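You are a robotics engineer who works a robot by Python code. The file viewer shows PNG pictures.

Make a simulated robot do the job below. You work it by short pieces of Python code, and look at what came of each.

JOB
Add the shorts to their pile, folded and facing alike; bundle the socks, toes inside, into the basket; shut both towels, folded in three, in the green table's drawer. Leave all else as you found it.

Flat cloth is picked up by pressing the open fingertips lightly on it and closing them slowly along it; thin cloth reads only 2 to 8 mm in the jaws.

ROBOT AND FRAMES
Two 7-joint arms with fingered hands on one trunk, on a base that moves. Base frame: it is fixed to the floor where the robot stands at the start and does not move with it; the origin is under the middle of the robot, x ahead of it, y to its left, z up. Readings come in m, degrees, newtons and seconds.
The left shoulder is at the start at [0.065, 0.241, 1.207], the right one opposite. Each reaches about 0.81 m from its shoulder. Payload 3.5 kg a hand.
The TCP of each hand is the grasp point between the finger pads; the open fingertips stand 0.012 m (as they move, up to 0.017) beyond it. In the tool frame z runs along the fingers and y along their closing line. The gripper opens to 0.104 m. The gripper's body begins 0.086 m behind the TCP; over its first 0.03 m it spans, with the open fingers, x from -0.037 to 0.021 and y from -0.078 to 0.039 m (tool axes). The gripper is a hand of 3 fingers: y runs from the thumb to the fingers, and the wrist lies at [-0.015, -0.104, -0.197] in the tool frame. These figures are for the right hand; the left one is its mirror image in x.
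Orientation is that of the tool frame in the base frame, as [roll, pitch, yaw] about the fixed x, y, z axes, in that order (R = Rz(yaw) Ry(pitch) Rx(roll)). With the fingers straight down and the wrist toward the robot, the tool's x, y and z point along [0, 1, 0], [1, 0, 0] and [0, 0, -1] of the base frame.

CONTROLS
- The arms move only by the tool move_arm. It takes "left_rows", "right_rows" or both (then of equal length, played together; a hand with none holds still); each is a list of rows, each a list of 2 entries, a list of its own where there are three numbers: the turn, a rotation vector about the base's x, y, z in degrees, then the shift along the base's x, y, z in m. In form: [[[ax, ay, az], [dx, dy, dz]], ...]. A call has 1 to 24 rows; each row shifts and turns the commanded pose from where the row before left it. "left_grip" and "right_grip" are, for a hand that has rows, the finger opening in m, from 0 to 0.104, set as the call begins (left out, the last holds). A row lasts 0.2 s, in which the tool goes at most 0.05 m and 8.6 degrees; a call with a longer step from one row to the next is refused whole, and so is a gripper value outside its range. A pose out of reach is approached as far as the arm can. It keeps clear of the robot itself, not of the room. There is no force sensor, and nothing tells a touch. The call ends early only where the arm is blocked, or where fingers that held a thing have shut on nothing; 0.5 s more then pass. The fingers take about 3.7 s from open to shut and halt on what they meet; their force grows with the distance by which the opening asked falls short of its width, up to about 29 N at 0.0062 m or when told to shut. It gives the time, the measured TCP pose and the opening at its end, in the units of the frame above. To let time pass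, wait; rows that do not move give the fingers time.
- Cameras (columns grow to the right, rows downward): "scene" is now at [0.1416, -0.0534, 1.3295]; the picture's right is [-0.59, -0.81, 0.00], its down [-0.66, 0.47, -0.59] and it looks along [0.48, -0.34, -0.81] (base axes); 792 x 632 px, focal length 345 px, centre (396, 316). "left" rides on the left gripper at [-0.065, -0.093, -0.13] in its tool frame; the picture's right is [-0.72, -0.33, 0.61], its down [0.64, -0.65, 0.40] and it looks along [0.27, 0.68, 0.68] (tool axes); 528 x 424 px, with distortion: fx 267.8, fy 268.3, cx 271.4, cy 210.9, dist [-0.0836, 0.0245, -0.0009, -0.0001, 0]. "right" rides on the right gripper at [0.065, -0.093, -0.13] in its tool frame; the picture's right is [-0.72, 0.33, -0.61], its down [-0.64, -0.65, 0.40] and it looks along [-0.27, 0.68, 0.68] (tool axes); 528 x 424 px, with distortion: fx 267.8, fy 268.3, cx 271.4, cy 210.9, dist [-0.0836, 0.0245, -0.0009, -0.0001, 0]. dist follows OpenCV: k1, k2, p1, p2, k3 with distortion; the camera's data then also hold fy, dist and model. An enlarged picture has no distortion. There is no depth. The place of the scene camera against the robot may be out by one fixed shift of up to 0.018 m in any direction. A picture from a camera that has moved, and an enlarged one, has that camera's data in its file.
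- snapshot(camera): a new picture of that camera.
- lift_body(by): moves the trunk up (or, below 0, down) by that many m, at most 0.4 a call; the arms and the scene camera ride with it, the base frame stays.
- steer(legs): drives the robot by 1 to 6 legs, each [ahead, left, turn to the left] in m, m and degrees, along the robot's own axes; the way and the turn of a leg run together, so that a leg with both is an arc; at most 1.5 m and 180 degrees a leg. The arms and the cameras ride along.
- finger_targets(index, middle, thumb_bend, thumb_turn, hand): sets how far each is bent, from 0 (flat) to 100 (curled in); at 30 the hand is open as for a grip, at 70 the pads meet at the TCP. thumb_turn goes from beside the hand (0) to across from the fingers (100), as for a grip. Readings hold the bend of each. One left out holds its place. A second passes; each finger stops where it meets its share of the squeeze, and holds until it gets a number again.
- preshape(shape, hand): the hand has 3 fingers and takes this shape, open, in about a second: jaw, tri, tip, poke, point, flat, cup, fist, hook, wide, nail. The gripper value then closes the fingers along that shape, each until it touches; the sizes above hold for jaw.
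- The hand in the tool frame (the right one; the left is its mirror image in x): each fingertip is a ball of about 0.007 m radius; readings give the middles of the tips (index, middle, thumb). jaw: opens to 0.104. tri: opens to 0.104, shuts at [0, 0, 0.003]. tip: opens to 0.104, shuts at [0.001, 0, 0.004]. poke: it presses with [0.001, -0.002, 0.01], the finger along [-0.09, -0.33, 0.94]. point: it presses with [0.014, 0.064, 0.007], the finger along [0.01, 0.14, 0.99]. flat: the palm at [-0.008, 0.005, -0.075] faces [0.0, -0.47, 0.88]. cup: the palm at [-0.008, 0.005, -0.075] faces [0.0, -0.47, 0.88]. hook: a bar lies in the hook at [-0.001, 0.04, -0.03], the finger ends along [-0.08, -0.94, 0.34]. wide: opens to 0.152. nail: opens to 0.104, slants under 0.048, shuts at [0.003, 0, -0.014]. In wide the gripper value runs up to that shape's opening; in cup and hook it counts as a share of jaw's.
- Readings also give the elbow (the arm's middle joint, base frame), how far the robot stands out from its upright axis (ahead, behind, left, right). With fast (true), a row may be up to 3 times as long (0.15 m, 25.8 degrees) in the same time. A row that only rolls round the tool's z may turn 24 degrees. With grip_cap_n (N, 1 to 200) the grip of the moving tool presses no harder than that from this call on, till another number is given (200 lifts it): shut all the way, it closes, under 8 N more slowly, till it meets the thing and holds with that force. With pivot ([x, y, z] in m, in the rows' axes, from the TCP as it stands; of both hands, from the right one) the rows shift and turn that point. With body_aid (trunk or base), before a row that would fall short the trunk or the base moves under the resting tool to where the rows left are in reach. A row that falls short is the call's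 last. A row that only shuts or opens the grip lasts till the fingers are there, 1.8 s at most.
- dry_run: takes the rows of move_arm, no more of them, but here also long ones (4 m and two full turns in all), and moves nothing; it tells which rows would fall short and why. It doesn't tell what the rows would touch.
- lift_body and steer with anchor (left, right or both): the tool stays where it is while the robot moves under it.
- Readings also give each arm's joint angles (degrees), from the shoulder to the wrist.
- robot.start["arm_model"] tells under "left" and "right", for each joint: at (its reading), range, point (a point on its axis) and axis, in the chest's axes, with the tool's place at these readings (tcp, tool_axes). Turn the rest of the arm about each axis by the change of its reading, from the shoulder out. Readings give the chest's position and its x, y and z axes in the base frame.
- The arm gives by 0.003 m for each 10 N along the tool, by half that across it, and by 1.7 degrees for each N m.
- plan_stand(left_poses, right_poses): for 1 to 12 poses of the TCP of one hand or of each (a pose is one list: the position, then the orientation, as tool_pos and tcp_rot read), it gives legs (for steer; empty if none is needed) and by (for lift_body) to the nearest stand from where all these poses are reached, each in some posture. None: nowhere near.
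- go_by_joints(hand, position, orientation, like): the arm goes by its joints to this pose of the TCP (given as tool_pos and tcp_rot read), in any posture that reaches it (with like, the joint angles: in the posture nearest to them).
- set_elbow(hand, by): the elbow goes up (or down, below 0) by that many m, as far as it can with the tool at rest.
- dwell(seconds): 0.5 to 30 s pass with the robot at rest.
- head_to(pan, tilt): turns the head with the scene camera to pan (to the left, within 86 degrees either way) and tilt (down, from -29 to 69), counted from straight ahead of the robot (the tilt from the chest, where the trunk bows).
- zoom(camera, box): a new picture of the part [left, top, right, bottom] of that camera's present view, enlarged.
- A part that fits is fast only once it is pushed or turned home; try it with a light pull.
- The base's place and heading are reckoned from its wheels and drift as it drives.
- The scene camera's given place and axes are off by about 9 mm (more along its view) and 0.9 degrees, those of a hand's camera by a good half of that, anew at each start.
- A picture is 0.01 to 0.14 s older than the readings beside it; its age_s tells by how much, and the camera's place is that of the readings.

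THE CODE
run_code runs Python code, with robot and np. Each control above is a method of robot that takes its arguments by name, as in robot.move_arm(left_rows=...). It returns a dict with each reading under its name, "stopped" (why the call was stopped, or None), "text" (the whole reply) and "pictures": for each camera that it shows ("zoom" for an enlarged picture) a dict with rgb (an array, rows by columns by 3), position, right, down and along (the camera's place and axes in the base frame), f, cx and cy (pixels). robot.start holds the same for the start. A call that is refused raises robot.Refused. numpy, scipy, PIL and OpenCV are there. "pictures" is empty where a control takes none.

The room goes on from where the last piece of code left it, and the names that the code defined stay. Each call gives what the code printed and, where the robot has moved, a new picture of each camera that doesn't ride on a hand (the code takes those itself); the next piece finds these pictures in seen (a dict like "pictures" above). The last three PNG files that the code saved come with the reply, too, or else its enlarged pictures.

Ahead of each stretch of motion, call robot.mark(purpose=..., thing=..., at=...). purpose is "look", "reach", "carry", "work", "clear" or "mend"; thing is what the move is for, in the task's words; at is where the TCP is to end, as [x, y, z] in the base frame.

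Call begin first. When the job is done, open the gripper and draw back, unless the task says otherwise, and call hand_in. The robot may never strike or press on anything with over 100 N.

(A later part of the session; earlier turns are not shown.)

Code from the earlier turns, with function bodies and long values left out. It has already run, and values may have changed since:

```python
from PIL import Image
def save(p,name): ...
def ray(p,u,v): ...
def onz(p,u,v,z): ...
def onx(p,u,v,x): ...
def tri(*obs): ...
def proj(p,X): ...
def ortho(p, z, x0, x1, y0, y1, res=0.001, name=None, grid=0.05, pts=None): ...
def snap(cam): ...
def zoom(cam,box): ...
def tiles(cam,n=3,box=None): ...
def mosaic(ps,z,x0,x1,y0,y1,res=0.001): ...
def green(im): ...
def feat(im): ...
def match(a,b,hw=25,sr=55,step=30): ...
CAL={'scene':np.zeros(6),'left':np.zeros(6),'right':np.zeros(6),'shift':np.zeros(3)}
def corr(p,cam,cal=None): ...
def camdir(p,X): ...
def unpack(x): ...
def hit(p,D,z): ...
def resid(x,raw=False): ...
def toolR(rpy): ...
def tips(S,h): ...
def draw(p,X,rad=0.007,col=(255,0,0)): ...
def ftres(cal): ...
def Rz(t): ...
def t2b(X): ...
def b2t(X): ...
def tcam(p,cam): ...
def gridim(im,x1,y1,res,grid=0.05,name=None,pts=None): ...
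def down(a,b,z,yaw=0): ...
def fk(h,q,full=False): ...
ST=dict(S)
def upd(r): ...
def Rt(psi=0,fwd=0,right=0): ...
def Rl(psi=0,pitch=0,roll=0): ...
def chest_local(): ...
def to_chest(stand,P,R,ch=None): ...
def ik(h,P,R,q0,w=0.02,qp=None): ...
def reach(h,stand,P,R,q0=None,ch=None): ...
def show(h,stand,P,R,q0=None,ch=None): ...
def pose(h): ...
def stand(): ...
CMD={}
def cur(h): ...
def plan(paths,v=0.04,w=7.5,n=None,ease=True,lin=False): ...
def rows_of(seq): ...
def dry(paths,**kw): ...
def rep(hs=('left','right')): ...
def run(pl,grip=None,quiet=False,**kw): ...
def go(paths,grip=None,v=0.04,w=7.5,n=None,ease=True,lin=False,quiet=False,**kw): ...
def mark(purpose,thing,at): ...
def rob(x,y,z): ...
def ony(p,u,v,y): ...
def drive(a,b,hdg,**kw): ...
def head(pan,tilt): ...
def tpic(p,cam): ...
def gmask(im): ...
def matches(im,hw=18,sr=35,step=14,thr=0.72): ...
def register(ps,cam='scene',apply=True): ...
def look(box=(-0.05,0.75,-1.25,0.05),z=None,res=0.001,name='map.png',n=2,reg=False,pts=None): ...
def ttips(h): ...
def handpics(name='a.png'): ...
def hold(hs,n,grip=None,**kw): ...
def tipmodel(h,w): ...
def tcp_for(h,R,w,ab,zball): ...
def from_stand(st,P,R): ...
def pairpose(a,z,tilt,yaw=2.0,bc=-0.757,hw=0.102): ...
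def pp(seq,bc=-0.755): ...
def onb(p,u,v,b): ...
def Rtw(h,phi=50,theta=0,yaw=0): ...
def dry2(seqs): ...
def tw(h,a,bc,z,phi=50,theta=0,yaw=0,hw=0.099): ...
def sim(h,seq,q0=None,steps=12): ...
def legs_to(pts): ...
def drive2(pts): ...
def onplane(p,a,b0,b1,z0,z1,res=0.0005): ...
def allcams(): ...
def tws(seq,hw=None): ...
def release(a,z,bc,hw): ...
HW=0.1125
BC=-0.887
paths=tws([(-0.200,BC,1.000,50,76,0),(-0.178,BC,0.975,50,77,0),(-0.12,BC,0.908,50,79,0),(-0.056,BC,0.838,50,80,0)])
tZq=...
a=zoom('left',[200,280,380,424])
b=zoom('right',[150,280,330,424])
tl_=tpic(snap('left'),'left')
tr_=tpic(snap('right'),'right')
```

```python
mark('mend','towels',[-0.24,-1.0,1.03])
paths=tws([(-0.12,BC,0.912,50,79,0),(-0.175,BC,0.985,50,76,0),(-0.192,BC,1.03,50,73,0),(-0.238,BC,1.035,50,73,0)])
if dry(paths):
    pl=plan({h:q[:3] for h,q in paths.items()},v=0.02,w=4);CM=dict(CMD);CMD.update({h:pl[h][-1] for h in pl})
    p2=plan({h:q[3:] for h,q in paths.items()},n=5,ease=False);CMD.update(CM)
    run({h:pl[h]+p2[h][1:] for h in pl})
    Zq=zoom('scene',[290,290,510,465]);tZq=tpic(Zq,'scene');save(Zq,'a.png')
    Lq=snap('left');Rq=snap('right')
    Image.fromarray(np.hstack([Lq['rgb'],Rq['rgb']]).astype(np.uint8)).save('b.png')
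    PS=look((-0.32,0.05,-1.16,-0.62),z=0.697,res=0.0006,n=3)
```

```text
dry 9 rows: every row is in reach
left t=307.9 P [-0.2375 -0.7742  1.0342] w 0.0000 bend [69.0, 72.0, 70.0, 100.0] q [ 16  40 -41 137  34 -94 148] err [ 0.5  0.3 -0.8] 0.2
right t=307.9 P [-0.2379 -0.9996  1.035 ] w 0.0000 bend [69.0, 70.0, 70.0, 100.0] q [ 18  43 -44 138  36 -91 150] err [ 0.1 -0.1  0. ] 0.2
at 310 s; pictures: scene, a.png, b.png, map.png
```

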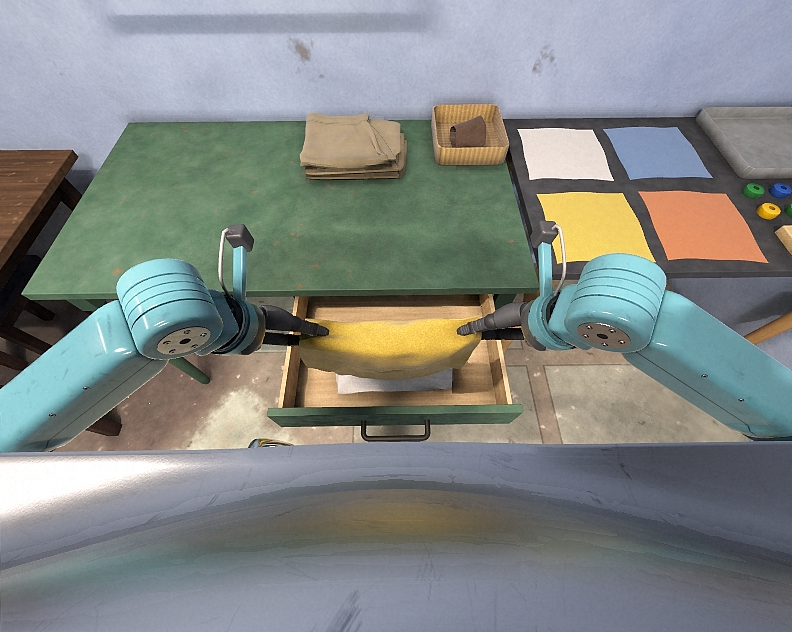

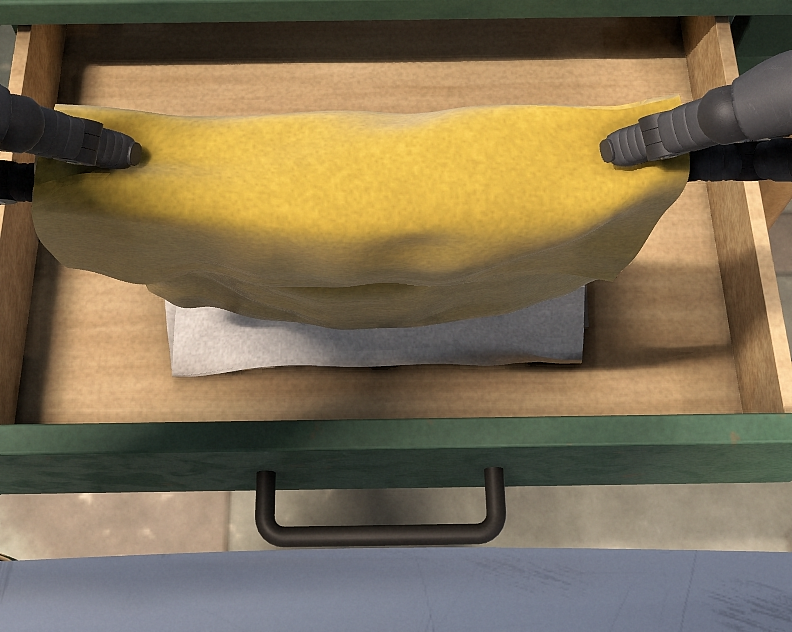

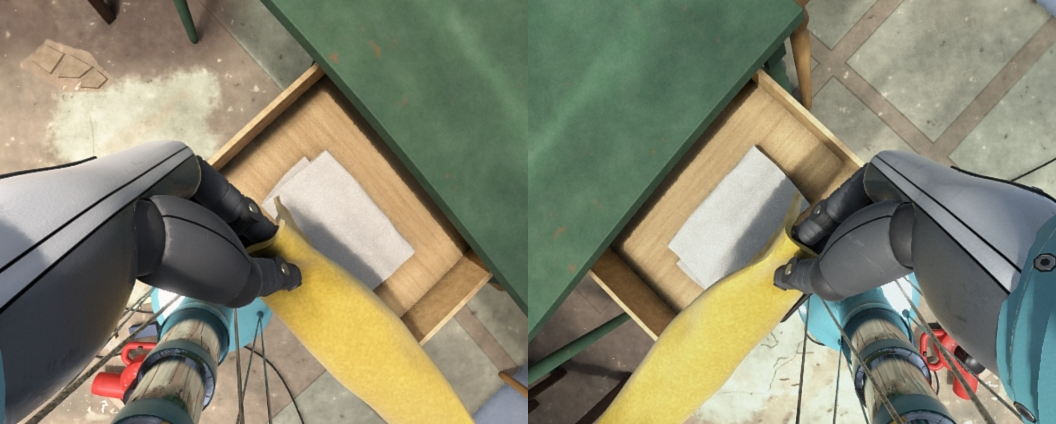

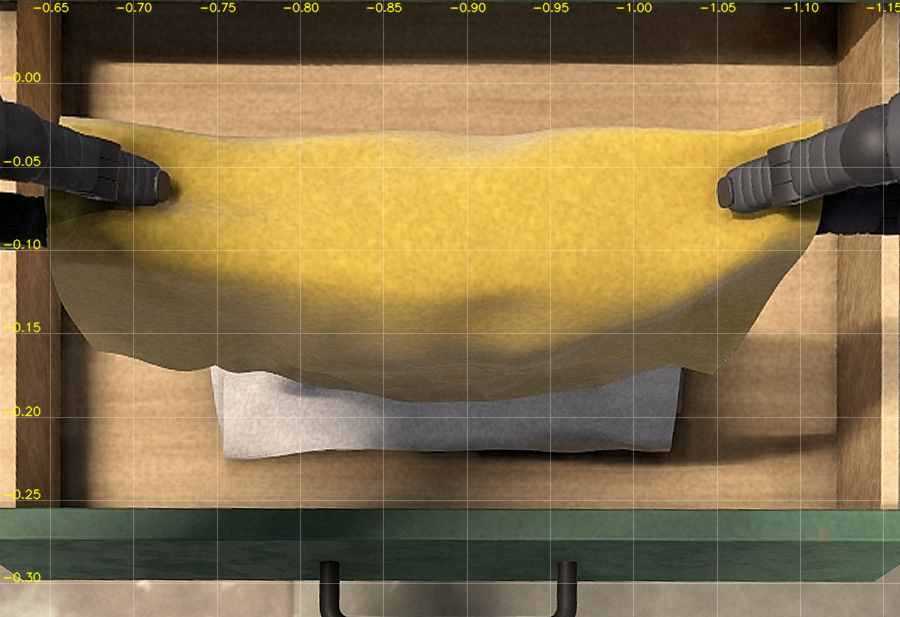

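```python
for k in range(2):
    Zq=zoom('scene',[290,290,510,465]);tZq=tpic(Zq,'scene')
    a=zoom('left',[230,160,350,256]);b=zoom('right',[200,160,320,256])
    print(ST['time'])
ta_,tb_=tpic(a,'left'),tpic(b,'right')
save(Zq,'a.png');Image.fromarray(np.hstack([a['rgb'][:420],b['rgb'][:420]]).astype(np.uint8)).save('b.png')
```

```text
307.9
307.9
at 311 s; pictures: a.png, b.png
```

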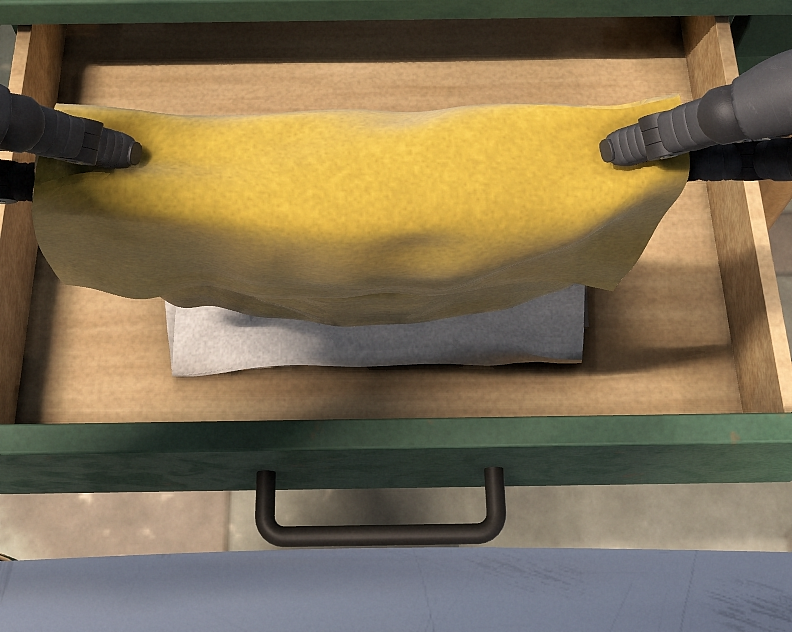

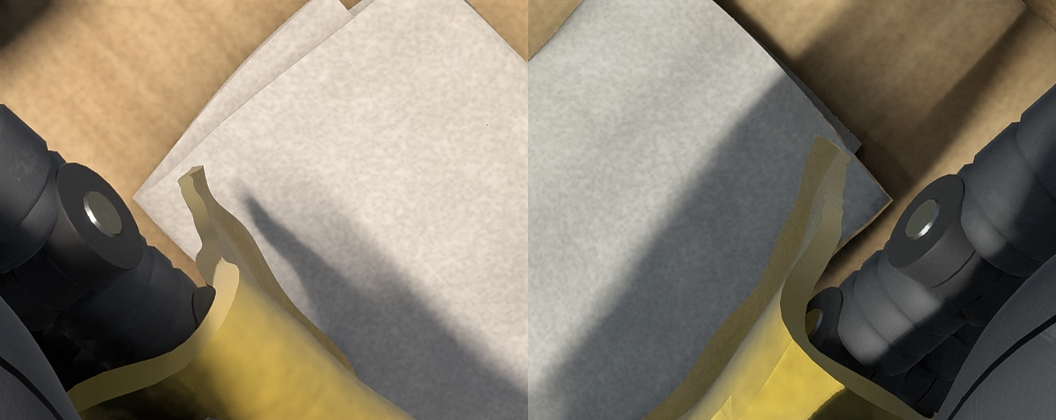

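```python
print('B left corner',tri((ta_,193,170),(tZq,163,298)))
for z_ in (0.71,0.73,0.75): print(z_,onz(ta_,193,170,z_),onz(tb_,838-528,143,z_),onz(tZq,360,326,z_))
paths=tws([(-0.262,BC,1.012,50,75,0),(-0.262,BC,0.995,50,76,0),(-0.235,BC,0.988,50,76,0),(-0.195,BC,0.972,50,77,0),(-0.15,BC,0.928,50,78,0),(-0.068,BC,0.838,50,80,0)])
dry(paths)
```

```text
B left corner (array([-0.1967, -0.7564,  0.7628]), array([0.0007, 0.0007]))
0.71 [-0.1943 -0.7584  0.71  ] [-0.1849 -1.0261  0.71  ] [-0.1979 -0.8775  0.71  ]
0.73 [-0.1954 -0.7575  0.73  ] [-0.1863 -1.0267  0.73  ] [-0.2049 -0.8777  0.73  ]
0.75 [-0.1964 -0.7565  0.75  ] [-0.1877 -1.0273  0.75  ] [-0.2119 -0.878   0.75  ]
dry 9 rows: every row is in reach
at 311 s; pictures: scene
```

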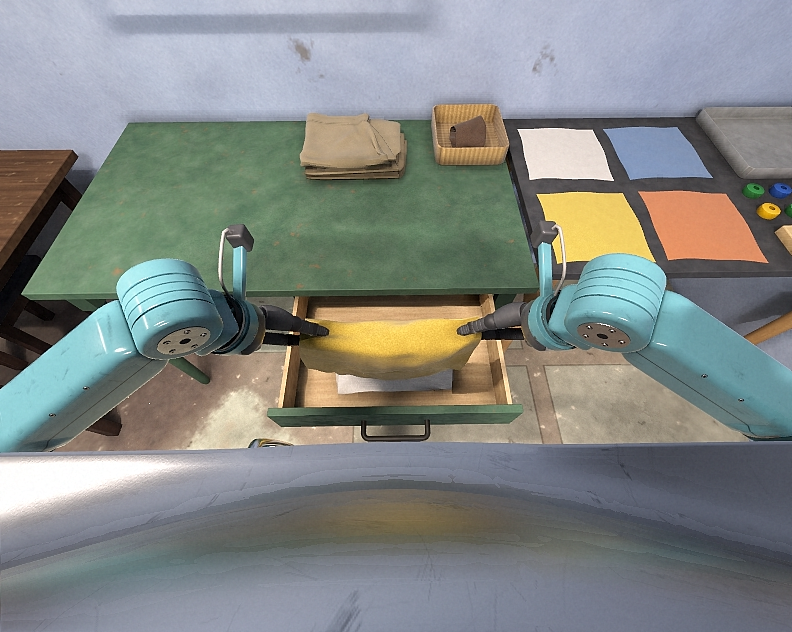

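```python
paths=tws([(-0.268,BC,1.0,50,75,0),(-0.266,BC,0.977,50,76,0),(-0.236,BC,0.968,50,76,0),(-0.198,BC,0.951,50,77,0),(-0.15,BC,0.912,50,78,0)])
if dry(paths):
    mark('work','towels',[-0.07,-1.0,0.838])
    go(paths,v=0.012,w=4)
    save(zoom('scene',[290,270,510,445]),'a.png')
    Image.fromarray(np.hstack([snap('left')['rgb'],snap('right')['rgb']]).astype(np.uint8)).save('b.png')
    PS=look((-0.32,0.05,-1.16,-0.62),z=0.697,res=0.0006,n=3)
```

```text
dry 7 rows: every row is in reach
left t=315.3 P [-0.1496 -0.7741  0.9116] w 0.0000 bend [69.0, 72.0, 70.0, 100.0] q [ 22  31 -45 100  37 -74 133] err [ 0.4  0.4 -0.4] 0.3
right t=315.3 P [-0.1496 -0.9996  0.9113] w 0.0000 bend [69.0, 70.0, 70.0, 100.0] q [ 24  32 -48 100  38 -73 134] err [ 0.4 -0.1 -0.7] 0.4
at 317 s; pictures: scene, a.png, b.png, map.png
```

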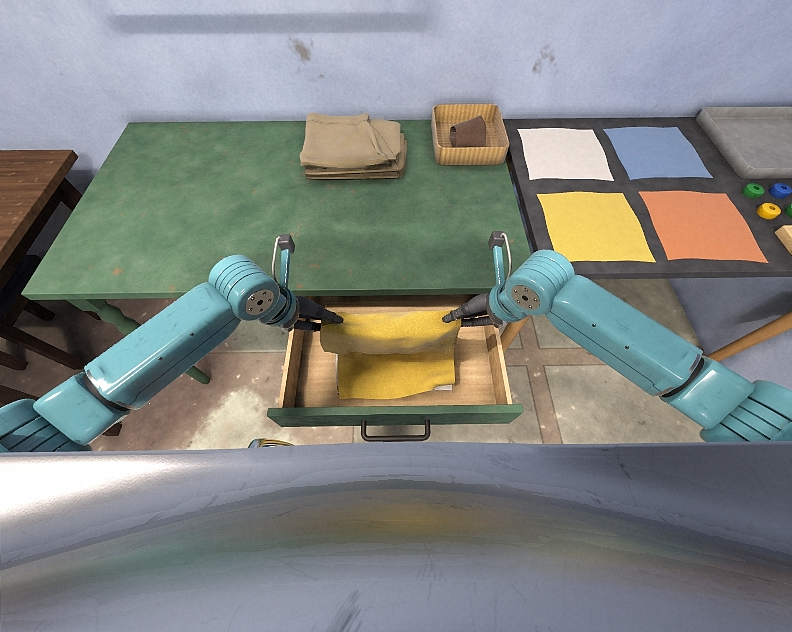

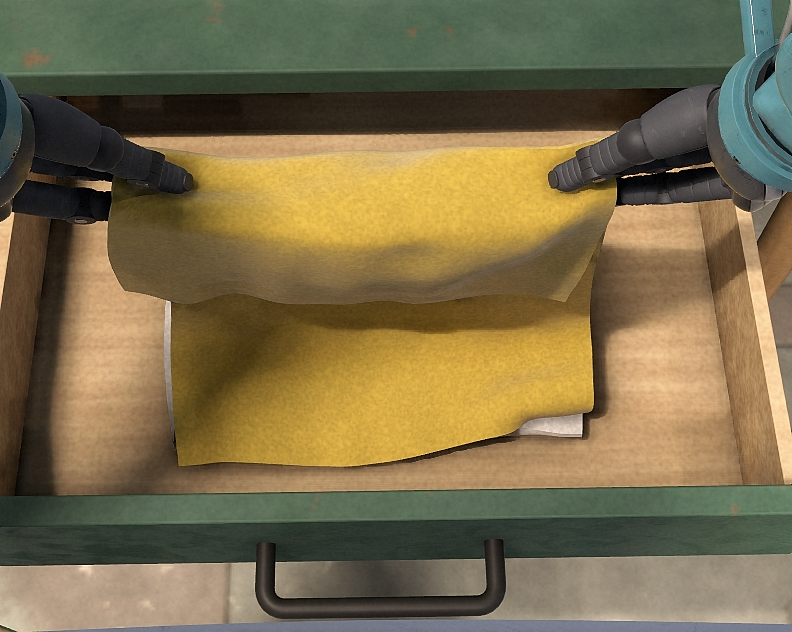

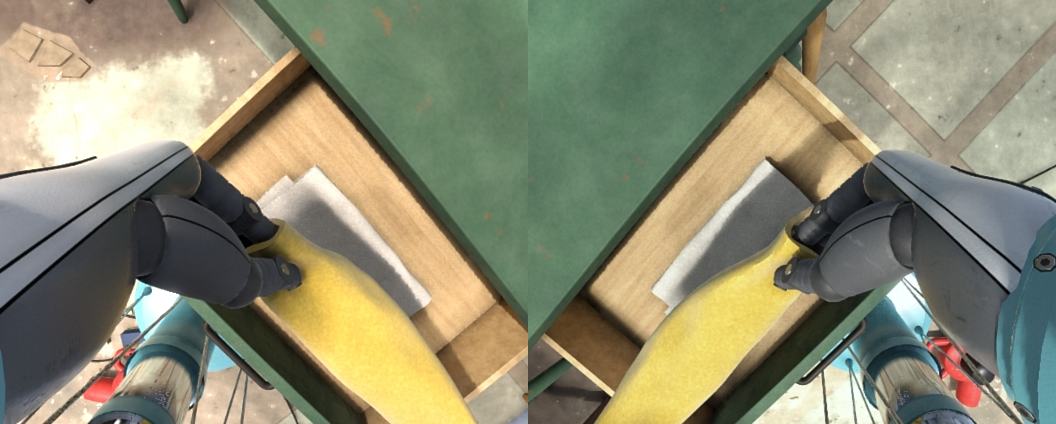

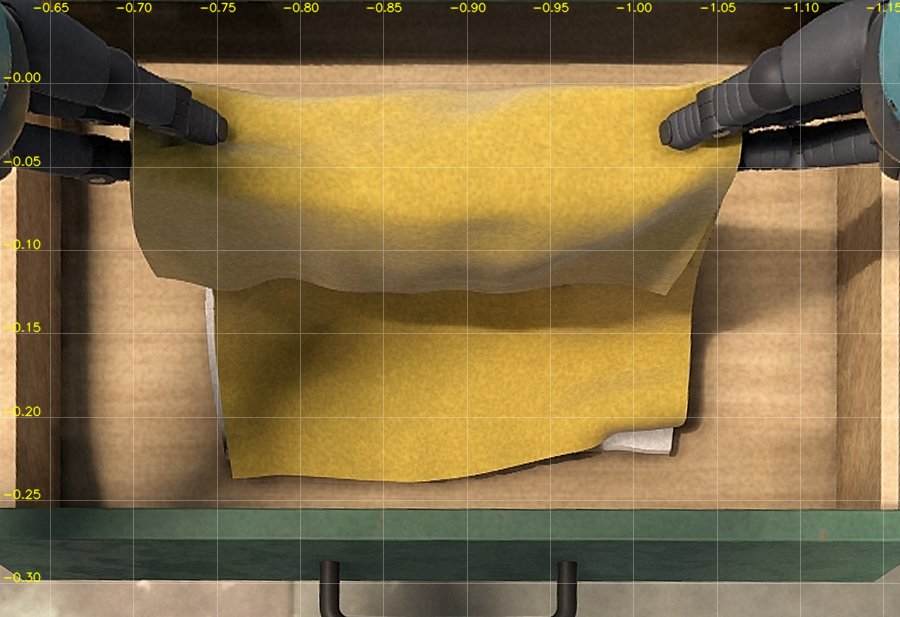

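```python
go(tws([(-0.078,BC,0.912,50,79,0)]),v=0.012,w=4)
save(zoom('scene',[290,250,510,425]),'a.png')
PS=look((-0.32,0.05,-1.16,-0.62),z=0.697,res=0.0006,n=3)
```

```text
left t=318.6 P [-0.0779 -0.7745  0.9115] w 0.0000 bend [69.0, 72.0, 70.0, 100.0] q [ 32  23 -44  82  41 -74 123] err [ 0.1 -0.  -0.5] 0.3
right t=318.6 P [-0.0775 -0.9991  0.9115] w 0.0000 bend [69.0, 70.0, 70.0, 100.0] q [ 34  25 -47  81  43 -72 124] err [ 0.5  0.4 -0.5] 0.3
at 320 s; pictures: scene, a.png, map.png
```

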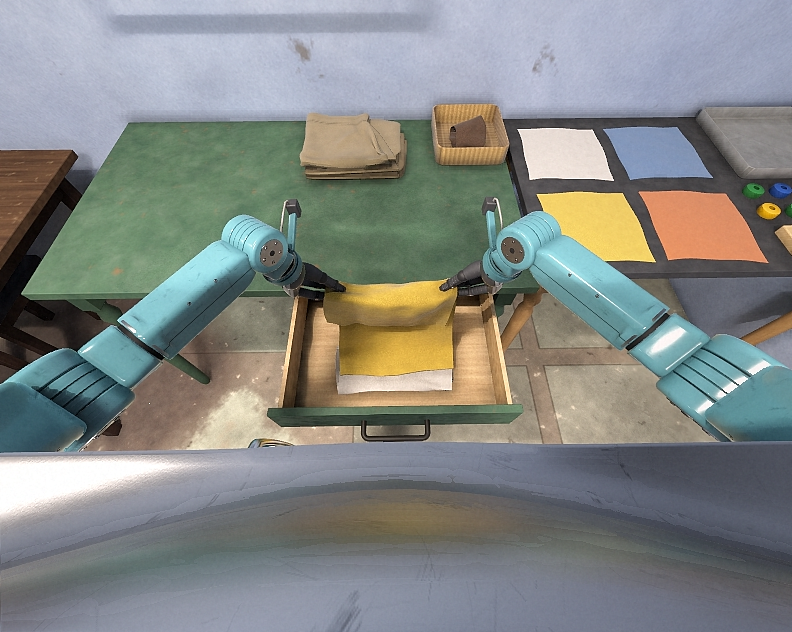

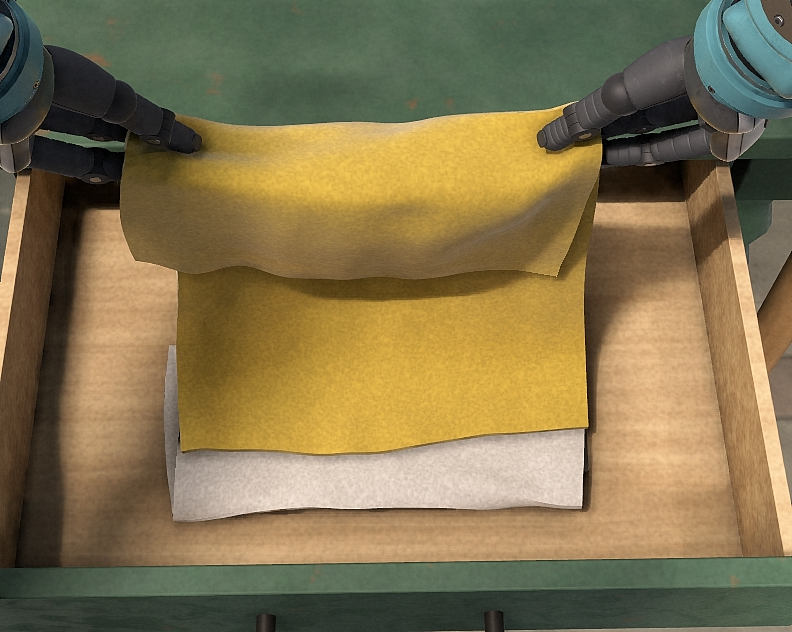

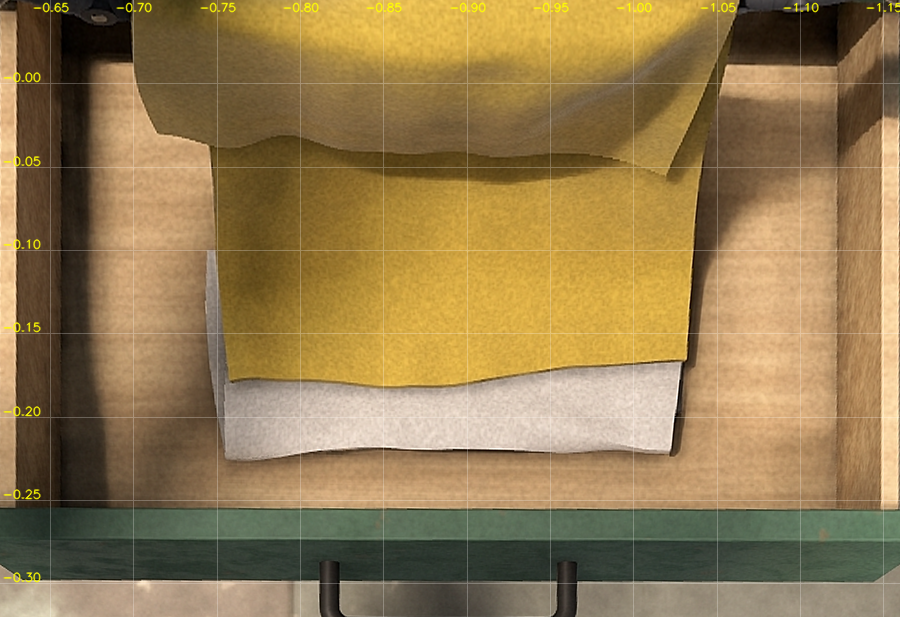

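```python
rep()
print(stand(), HW, BC)
import inspect
look((-0.36,0.1,-1.2,-0.58),z=0.705,res=0.0007,n=3)
```

```text
left t=318.6 P [-0.0779 -0.7745  0.9115] w 0.0000 bend [69.0, 72.0, 70.0, 100.0] q [ 32  23 -44  82  41 -74 123] err [ 0.1 -0.  -0.5] 0.3
right t=318.6 P [-0.0775 -0.9991  0.9115] w 0.0000 bend [69.0, 70.0, 70.0, 100.0] q [ 34  25 -47  81  43 -72 124] err [ 0.5  0.4 -0.5] 0.3
[-0.5651 -0.8888 -0.4489] 0.1125 -0.887
at 320 s; pictures: map.png
```

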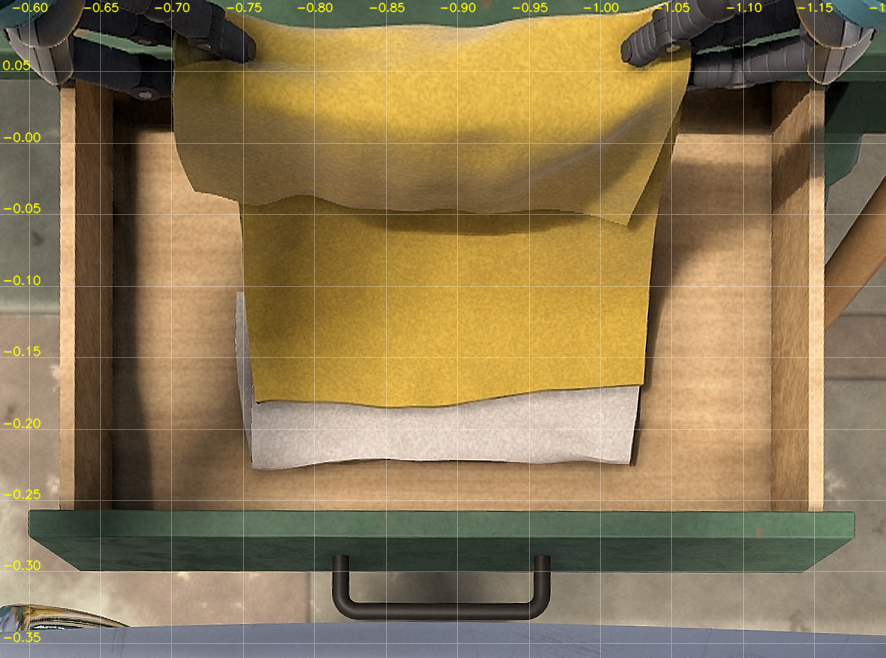

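```python
pp=tws([(-0.052,BC,0.836,50,80,0)])
if dry(pp):
    mark('work','towels',pp['right'][-1][0])
    go(pp,v=0.016,w=4)
    look((-0.36,0.1,-1.2,-0.58),z=0.705,res=0.0007,n=3)
    handpics('hp.png')
```

```text
dry 4 rows: every row is in reach
left t=322.0 P [-0.052  -0.7746  0.8355] w 0.0000 bend [69.0, 72.0, 70.0, 100.0] q [ 36  14 -45  53  42 -60 111] err [ 0.  -0.1 -0.5] 0.1
right t=322.0 P [-0.052  -0.9998  0.8354] w 0.0000 bend [69.0, 70.0, 70.0, 100.0] q [ 37  14 -47  53  45 -59 111] err [-0.  -0.3 -0.6] 0.3
at 322 s; pictures: scene, map.png, hp.png
```

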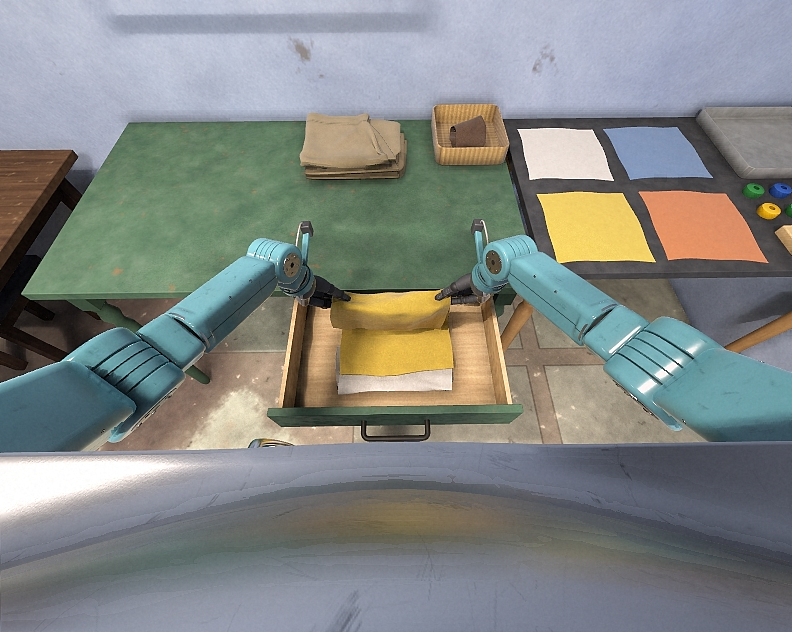

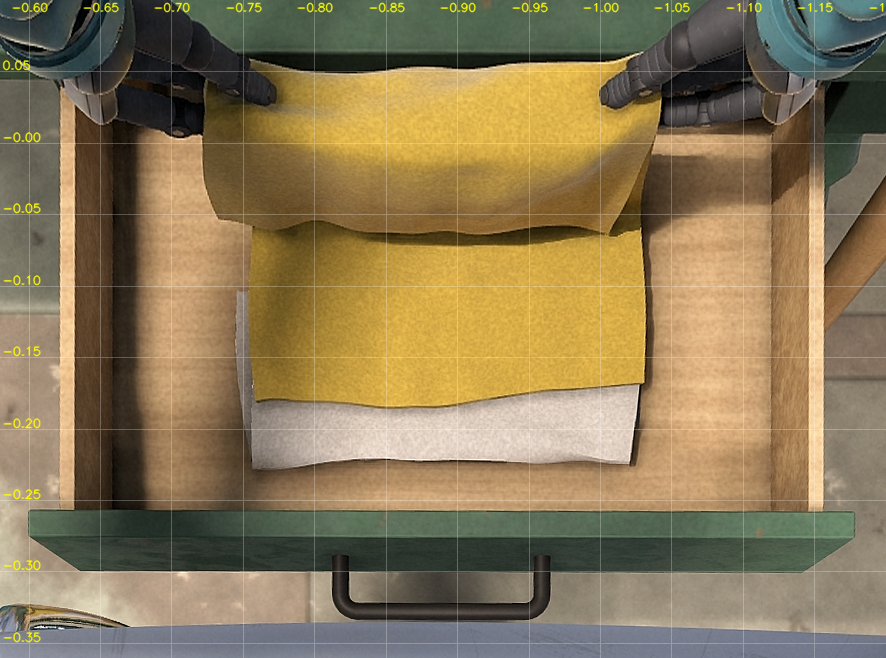

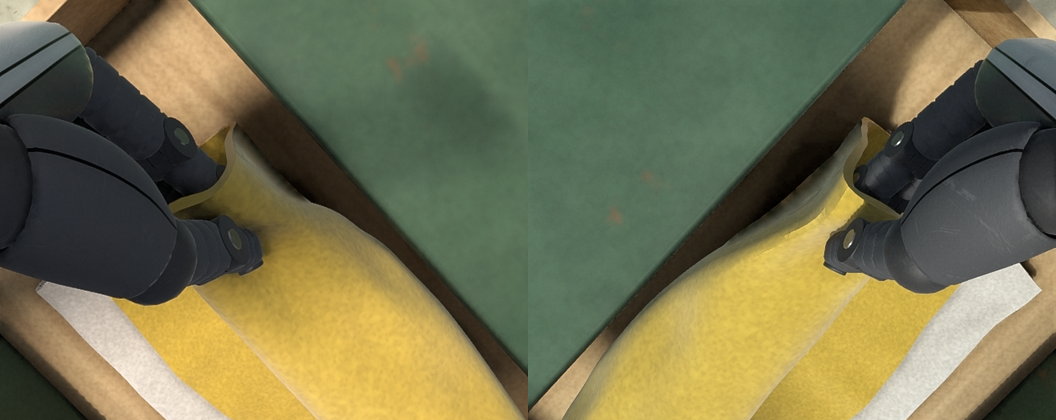

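```python
p=zoom('scene',[320,280,470,400]);save(p,'z.png')
```

```text
at 322 s; pictures: z.png
```

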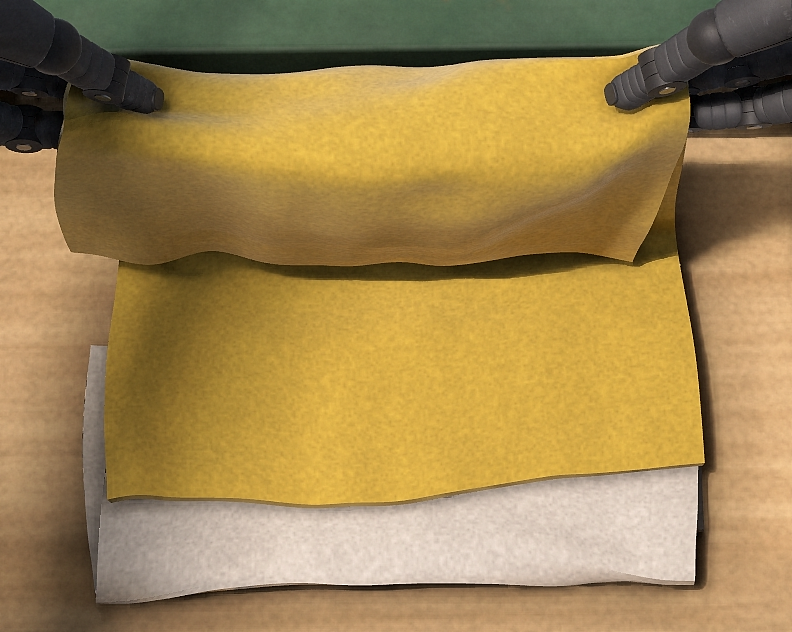

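```python
pp=tws([(-0.058,BC,0.818,50,80,0),(-0.074,BC,0.800,50,79,0),(-0.12,BC,0.768,48,76,0),(-0.172,BC,0.738,45,72,0)])
if dry(pp):
    mark('work','towels',pp['right'][-1][0])
    go(pp,v=0.014,w=4)
    look((-0.36,0.1,-1.2,-0.58),z=0.715,res=0.0007,n=3)
    handpics('hp.png')
```

```text
dry 6 rows: every row is in reach
left t=325.5 P [-0.1718 -0.7746  0.7378] w 0.0000 bend [69.0, 72.0, 70.0, 100.0] q [ 14  17 -48  65  17 -44 128] err [ 0.2 -0.1 -0.2] 0.1
right t=325.5 P [-0.1714 -0.9993  0.7371] w 0.0000 bend [69.0, 70.0, 70.0, 100.0] q [ 16  18 -51  65  19 -43 130] err [ 0.6  0.2 -0.9] 0.3
at 326 s; pictures: scene, map.png, hp.png
```

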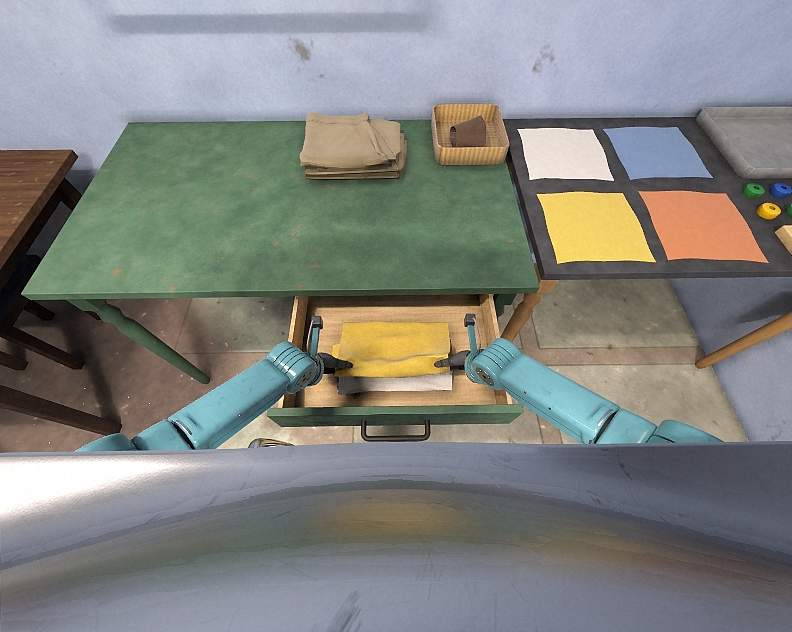

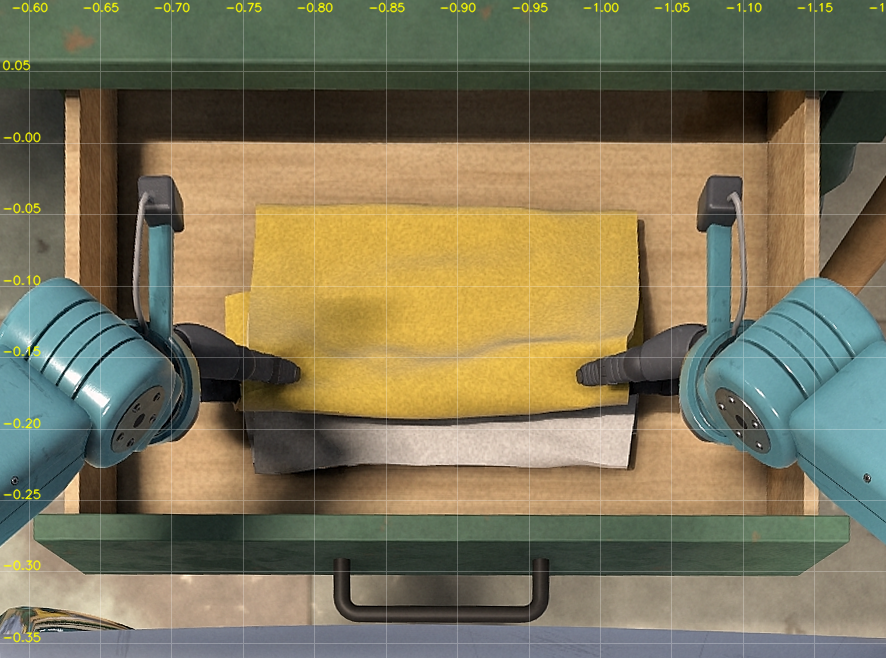

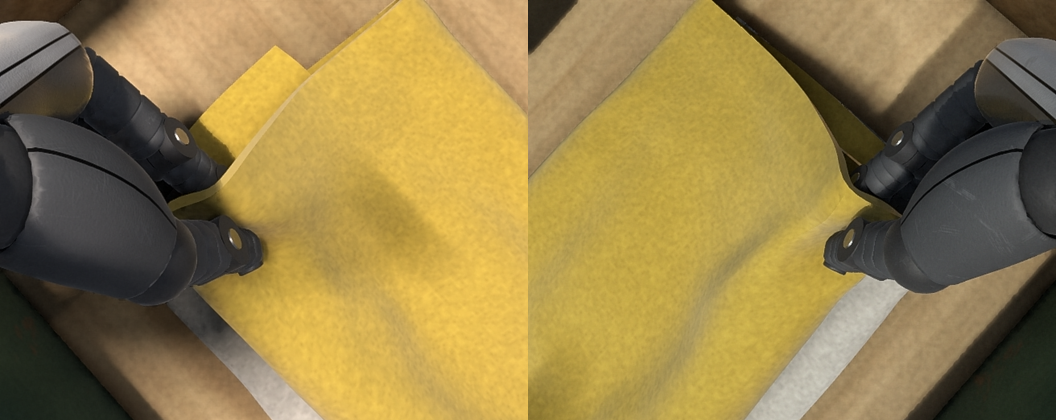

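```python
pp=tws([(-0.188,BC,0.732,45,72,0)])
if dry(pp):
    mark('work','towels',pp['right'][-1][0])
    go(pp,v=0.01,w=4,quiet=True)
    release(-0.188,0.732,BC,HW)
    look((-0.36,0.1,-1.2,-0.58),z=0.715,res=0.0007,n=3)
    handpics('hp.png')
```

```text
dry 2 rows: every row is in reach
dry 7 rows: every row is in reach
left t=330.9 P [-0.178  -0.7193  0.8622] w 0.0347 bend [57.0, 57.0, 56.0, 100.0] q [  6  27 -46 104  -6 -75 144] err [-0.   0.2  0.2] 0.1
right t=330.9 P [-0.1778 -1.054   0.8621] w 0.0350 bend [57.0, 57.0, 57.0, 100.0] q [  8  29 -49 104  -4 -76 146] err [0.2 0.5 0.1] 0.2
at 331 s; pictures: scene, map.png, hp.png
```

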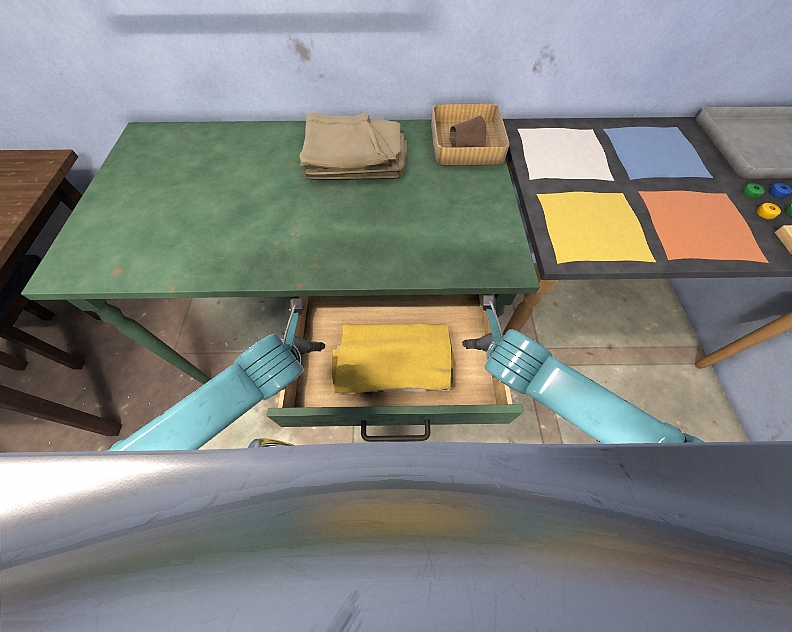

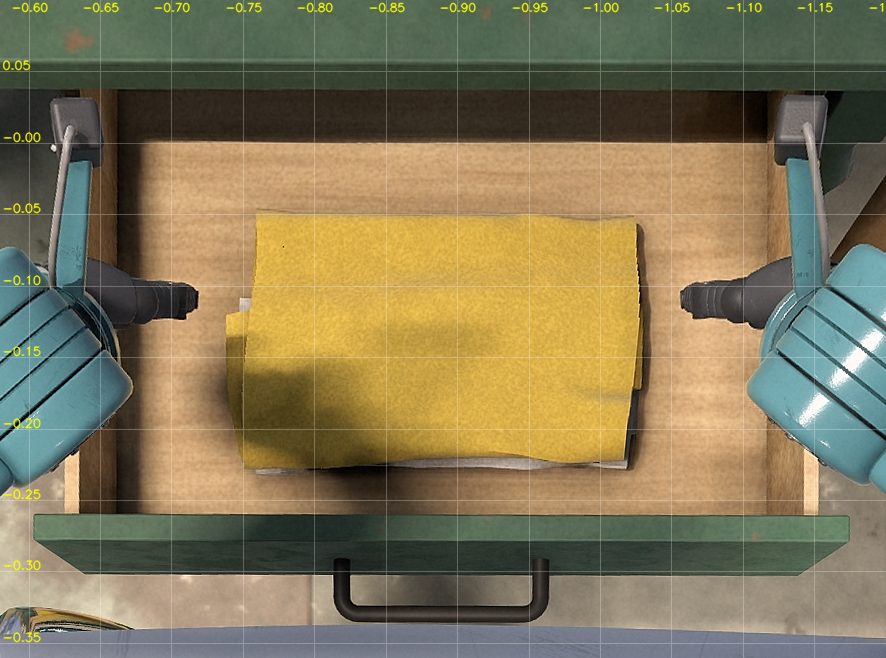

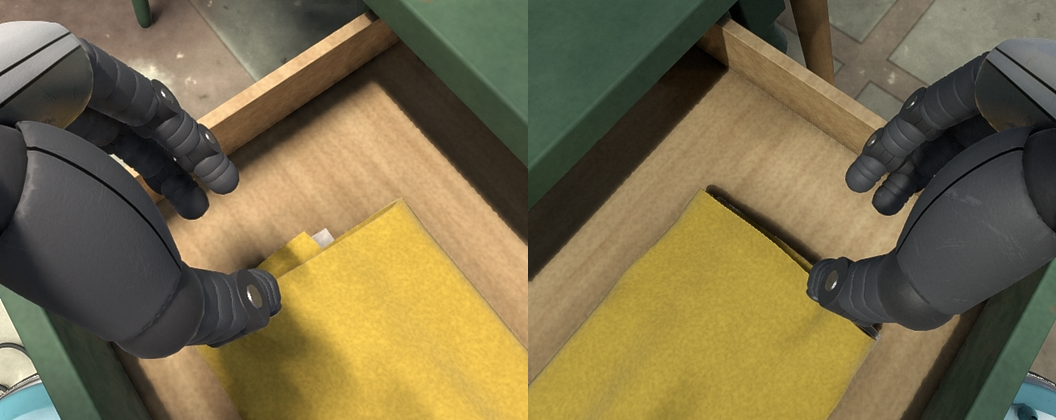

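```python
import types
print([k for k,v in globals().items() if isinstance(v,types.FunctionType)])
pl_=zoom('left',[170,160,450,385]);save(pl_,'zl.png')
pr_=zoom('right',[100,160,400,400]);save(pr_,'zr.png')
ps_=zoom('scene',[322,305,462,410]);save(ps_,'zs.png')
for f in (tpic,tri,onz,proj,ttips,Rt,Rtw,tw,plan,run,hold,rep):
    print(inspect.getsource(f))
```

```text
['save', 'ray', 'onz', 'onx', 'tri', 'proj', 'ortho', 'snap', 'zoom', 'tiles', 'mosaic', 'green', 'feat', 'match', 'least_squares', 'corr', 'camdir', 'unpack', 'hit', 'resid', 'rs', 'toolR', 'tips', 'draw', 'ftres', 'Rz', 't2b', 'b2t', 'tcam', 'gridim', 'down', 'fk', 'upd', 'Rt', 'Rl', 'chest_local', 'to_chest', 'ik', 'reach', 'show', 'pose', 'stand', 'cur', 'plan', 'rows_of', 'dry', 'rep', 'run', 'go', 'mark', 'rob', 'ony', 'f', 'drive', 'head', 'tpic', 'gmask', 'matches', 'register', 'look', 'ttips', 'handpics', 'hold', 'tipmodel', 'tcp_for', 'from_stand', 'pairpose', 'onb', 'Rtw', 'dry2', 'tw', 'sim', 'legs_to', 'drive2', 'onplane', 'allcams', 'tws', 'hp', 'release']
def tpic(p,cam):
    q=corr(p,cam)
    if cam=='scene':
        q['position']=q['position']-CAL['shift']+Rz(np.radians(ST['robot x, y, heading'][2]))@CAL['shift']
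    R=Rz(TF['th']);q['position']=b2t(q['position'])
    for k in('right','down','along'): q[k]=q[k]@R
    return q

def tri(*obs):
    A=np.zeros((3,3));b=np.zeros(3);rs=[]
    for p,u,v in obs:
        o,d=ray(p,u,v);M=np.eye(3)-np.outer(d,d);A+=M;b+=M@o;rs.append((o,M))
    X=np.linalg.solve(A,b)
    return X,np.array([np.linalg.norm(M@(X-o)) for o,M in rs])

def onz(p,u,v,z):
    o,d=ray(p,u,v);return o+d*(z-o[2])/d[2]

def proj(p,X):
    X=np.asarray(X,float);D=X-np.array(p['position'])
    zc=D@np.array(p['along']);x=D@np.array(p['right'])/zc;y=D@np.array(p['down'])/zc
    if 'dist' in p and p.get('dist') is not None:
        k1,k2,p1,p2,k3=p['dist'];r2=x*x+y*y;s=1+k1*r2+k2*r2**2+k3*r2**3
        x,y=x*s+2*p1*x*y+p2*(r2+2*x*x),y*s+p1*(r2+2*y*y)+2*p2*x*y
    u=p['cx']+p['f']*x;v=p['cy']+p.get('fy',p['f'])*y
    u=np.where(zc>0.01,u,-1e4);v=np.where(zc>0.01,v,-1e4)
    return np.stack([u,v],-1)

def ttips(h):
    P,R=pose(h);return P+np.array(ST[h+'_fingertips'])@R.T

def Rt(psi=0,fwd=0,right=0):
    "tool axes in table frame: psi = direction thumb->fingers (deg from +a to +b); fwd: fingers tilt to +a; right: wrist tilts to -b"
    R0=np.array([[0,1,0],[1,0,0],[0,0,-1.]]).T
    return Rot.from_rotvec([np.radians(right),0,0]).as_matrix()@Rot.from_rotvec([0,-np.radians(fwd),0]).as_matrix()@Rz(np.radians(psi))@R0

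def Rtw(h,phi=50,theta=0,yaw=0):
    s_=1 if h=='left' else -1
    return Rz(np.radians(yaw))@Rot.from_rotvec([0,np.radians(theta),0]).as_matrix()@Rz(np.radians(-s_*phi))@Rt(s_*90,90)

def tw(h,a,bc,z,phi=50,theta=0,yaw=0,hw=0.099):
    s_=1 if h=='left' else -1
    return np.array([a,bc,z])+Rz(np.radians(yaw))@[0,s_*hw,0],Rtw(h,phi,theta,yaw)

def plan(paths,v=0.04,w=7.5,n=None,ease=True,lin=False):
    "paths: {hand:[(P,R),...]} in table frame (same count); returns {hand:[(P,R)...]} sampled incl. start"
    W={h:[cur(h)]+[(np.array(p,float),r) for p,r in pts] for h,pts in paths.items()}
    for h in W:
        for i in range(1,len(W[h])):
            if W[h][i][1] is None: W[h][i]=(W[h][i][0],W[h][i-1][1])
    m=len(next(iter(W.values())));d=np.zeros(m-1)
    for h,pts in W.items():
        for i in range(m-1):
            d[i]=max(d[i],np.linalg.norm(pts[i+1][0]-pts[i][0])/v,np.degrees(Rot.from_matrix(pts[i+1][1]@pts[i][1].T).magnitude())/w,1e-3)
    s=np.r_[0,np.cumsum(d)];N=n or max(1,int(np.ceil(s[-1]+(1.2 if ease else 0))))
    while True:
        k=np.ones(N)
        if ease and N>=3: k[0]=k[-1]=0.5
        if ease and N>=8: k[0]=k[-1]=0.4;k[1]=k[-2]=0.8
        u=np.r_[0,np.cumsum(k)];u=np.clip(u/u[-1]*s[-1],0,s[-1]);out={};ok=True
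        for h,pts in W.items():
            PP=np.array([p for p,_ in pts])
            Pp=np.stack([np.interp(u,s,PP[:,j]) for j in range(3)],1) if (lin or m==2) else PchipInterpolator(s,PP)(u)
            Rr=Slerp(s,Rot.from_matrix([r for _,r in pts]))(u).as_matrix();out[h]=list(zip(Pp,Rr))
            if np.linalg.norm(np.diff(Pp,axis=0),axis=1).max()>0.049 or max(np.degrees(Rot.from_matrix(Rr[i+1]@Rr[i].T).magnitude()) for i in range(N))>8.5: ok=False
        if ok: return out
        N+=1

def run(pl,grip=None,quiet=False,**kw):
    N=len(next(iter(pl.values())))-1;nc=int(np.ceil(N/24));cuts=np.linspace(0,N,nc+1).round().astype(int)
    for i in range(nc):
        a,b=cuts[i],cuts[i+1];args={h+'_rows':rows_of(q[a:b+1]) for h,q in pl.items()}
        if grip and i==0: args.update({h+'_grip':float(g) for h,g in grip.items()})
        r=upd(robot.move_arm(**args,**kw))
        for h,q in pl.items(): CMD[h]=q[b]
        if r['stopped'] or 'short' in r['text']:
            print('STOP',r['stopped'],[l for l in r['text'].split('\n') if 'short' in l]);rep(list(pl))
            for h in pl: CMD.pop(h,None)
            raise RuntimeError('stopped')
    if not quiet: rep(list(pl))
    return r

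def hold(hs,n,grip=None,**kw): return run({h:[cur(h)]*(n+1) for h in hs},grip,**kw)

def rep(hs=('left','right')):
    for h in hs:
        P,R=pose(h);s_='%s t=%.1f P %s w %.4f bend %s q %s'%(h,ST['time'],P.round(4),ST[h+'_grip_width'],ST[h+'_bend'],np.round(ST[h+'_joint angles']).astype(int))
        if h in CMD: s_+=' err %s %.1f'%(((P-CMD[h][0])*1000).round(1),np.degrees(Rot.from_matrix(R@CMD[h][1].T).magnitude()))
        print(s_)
at 331 s; pictures: zl.png, zr.png, zs.png
```

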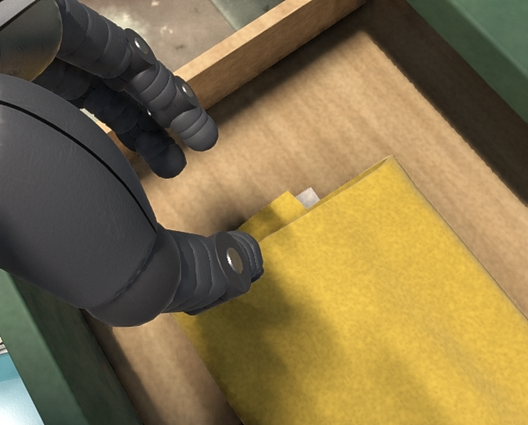

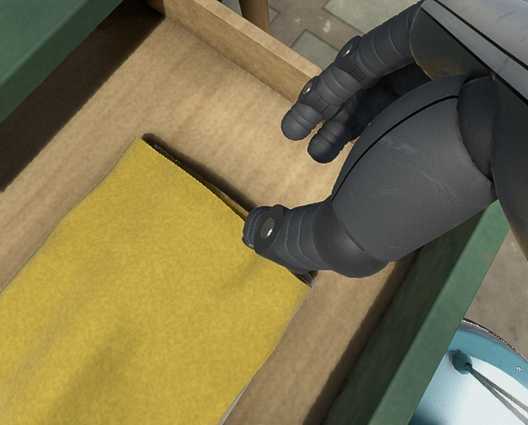

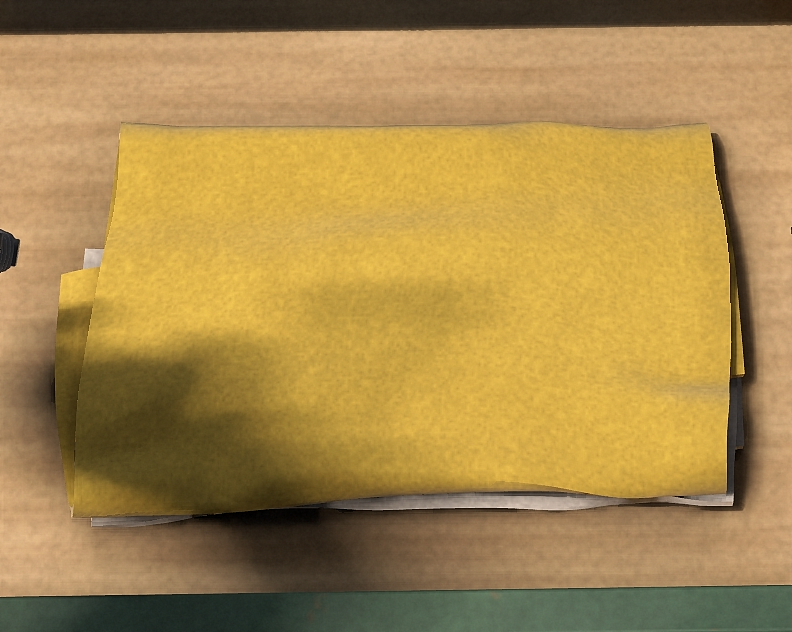

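```python
print({k:(v if not isinstance(v,np.ndarray) else v.round(4)) for k,v in CAL.items()})
S=tpic(ps_,'scene');L=tpic(pl_,'left');Rr=tpic(pr_,'right')
print(pl_['f'],pr_['f'],ps_['f'])
for nm,o in dict(farL=[(S,121,124),(L,391,156)],hemL=[(S,61,274),(L,288,191)],whemL=[(S,85,249),(L,310,187)],farR=[(S,709,124),(Rr,139,137)],nearR=[(S,726,492),(Rr,309,287)]).items():
    X,e=tri(*o);print(nm,X.round(4),e.round(4))
for nm,(u,v,z) in dict(BR=(745,375,0.697),nearL=(73,516,0.70),nearM=(400,495,0.705),farM=(400,126,0.705),wnearR=(733,505,0.685),wnearL=(91,526,0.685)).items(): print(nm,onz(S,u,v,z).round(4))
```

```text
{'scene': array([ 0.0298,  0.0074,  0.0142,  0.0001,  0.0004, -0.0195]), 'left': array([-0.0036, -0.0071, -0.0009, -0.0011, -0.0006,  0.0077]), 'right': array([ 0.0031,  0.0037,  0.0001, -0.    , -0.0012, -0.0079]), 'shift': array([-0.0012, -0.0018, -0.0084])}
477.7 444.1 1952.1
farL [-0.0368 -0.7562  0.6942] [0.001 0.001]
hemL [-0.1122 -0.734   0.6956] [0.0008 0.0008]
whemL [-0.0934 -0.7408  0.68  ] [0.0011 0.0011]
farR [-0.0405 -1.0294  0.6924] [0.001 0.001]
nearR [-0.2158 -1.019   0.6959] [0.0006 0.0006]
BR [-0.1649 -1.0325  0.697 ]
nearL [-0.2229 -0.7484  0.7   ]
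nearM [-0.2179 -0.8835  0.705 ]
farM [-0.0449 -0.8856  0.705 ]
wnearR [-0.2183 -1.0238  0.685 ]
wnearL [-0.2226 -0.7536  0.685 ]
at 331 s; pictures: none, as the robot has not moved
```

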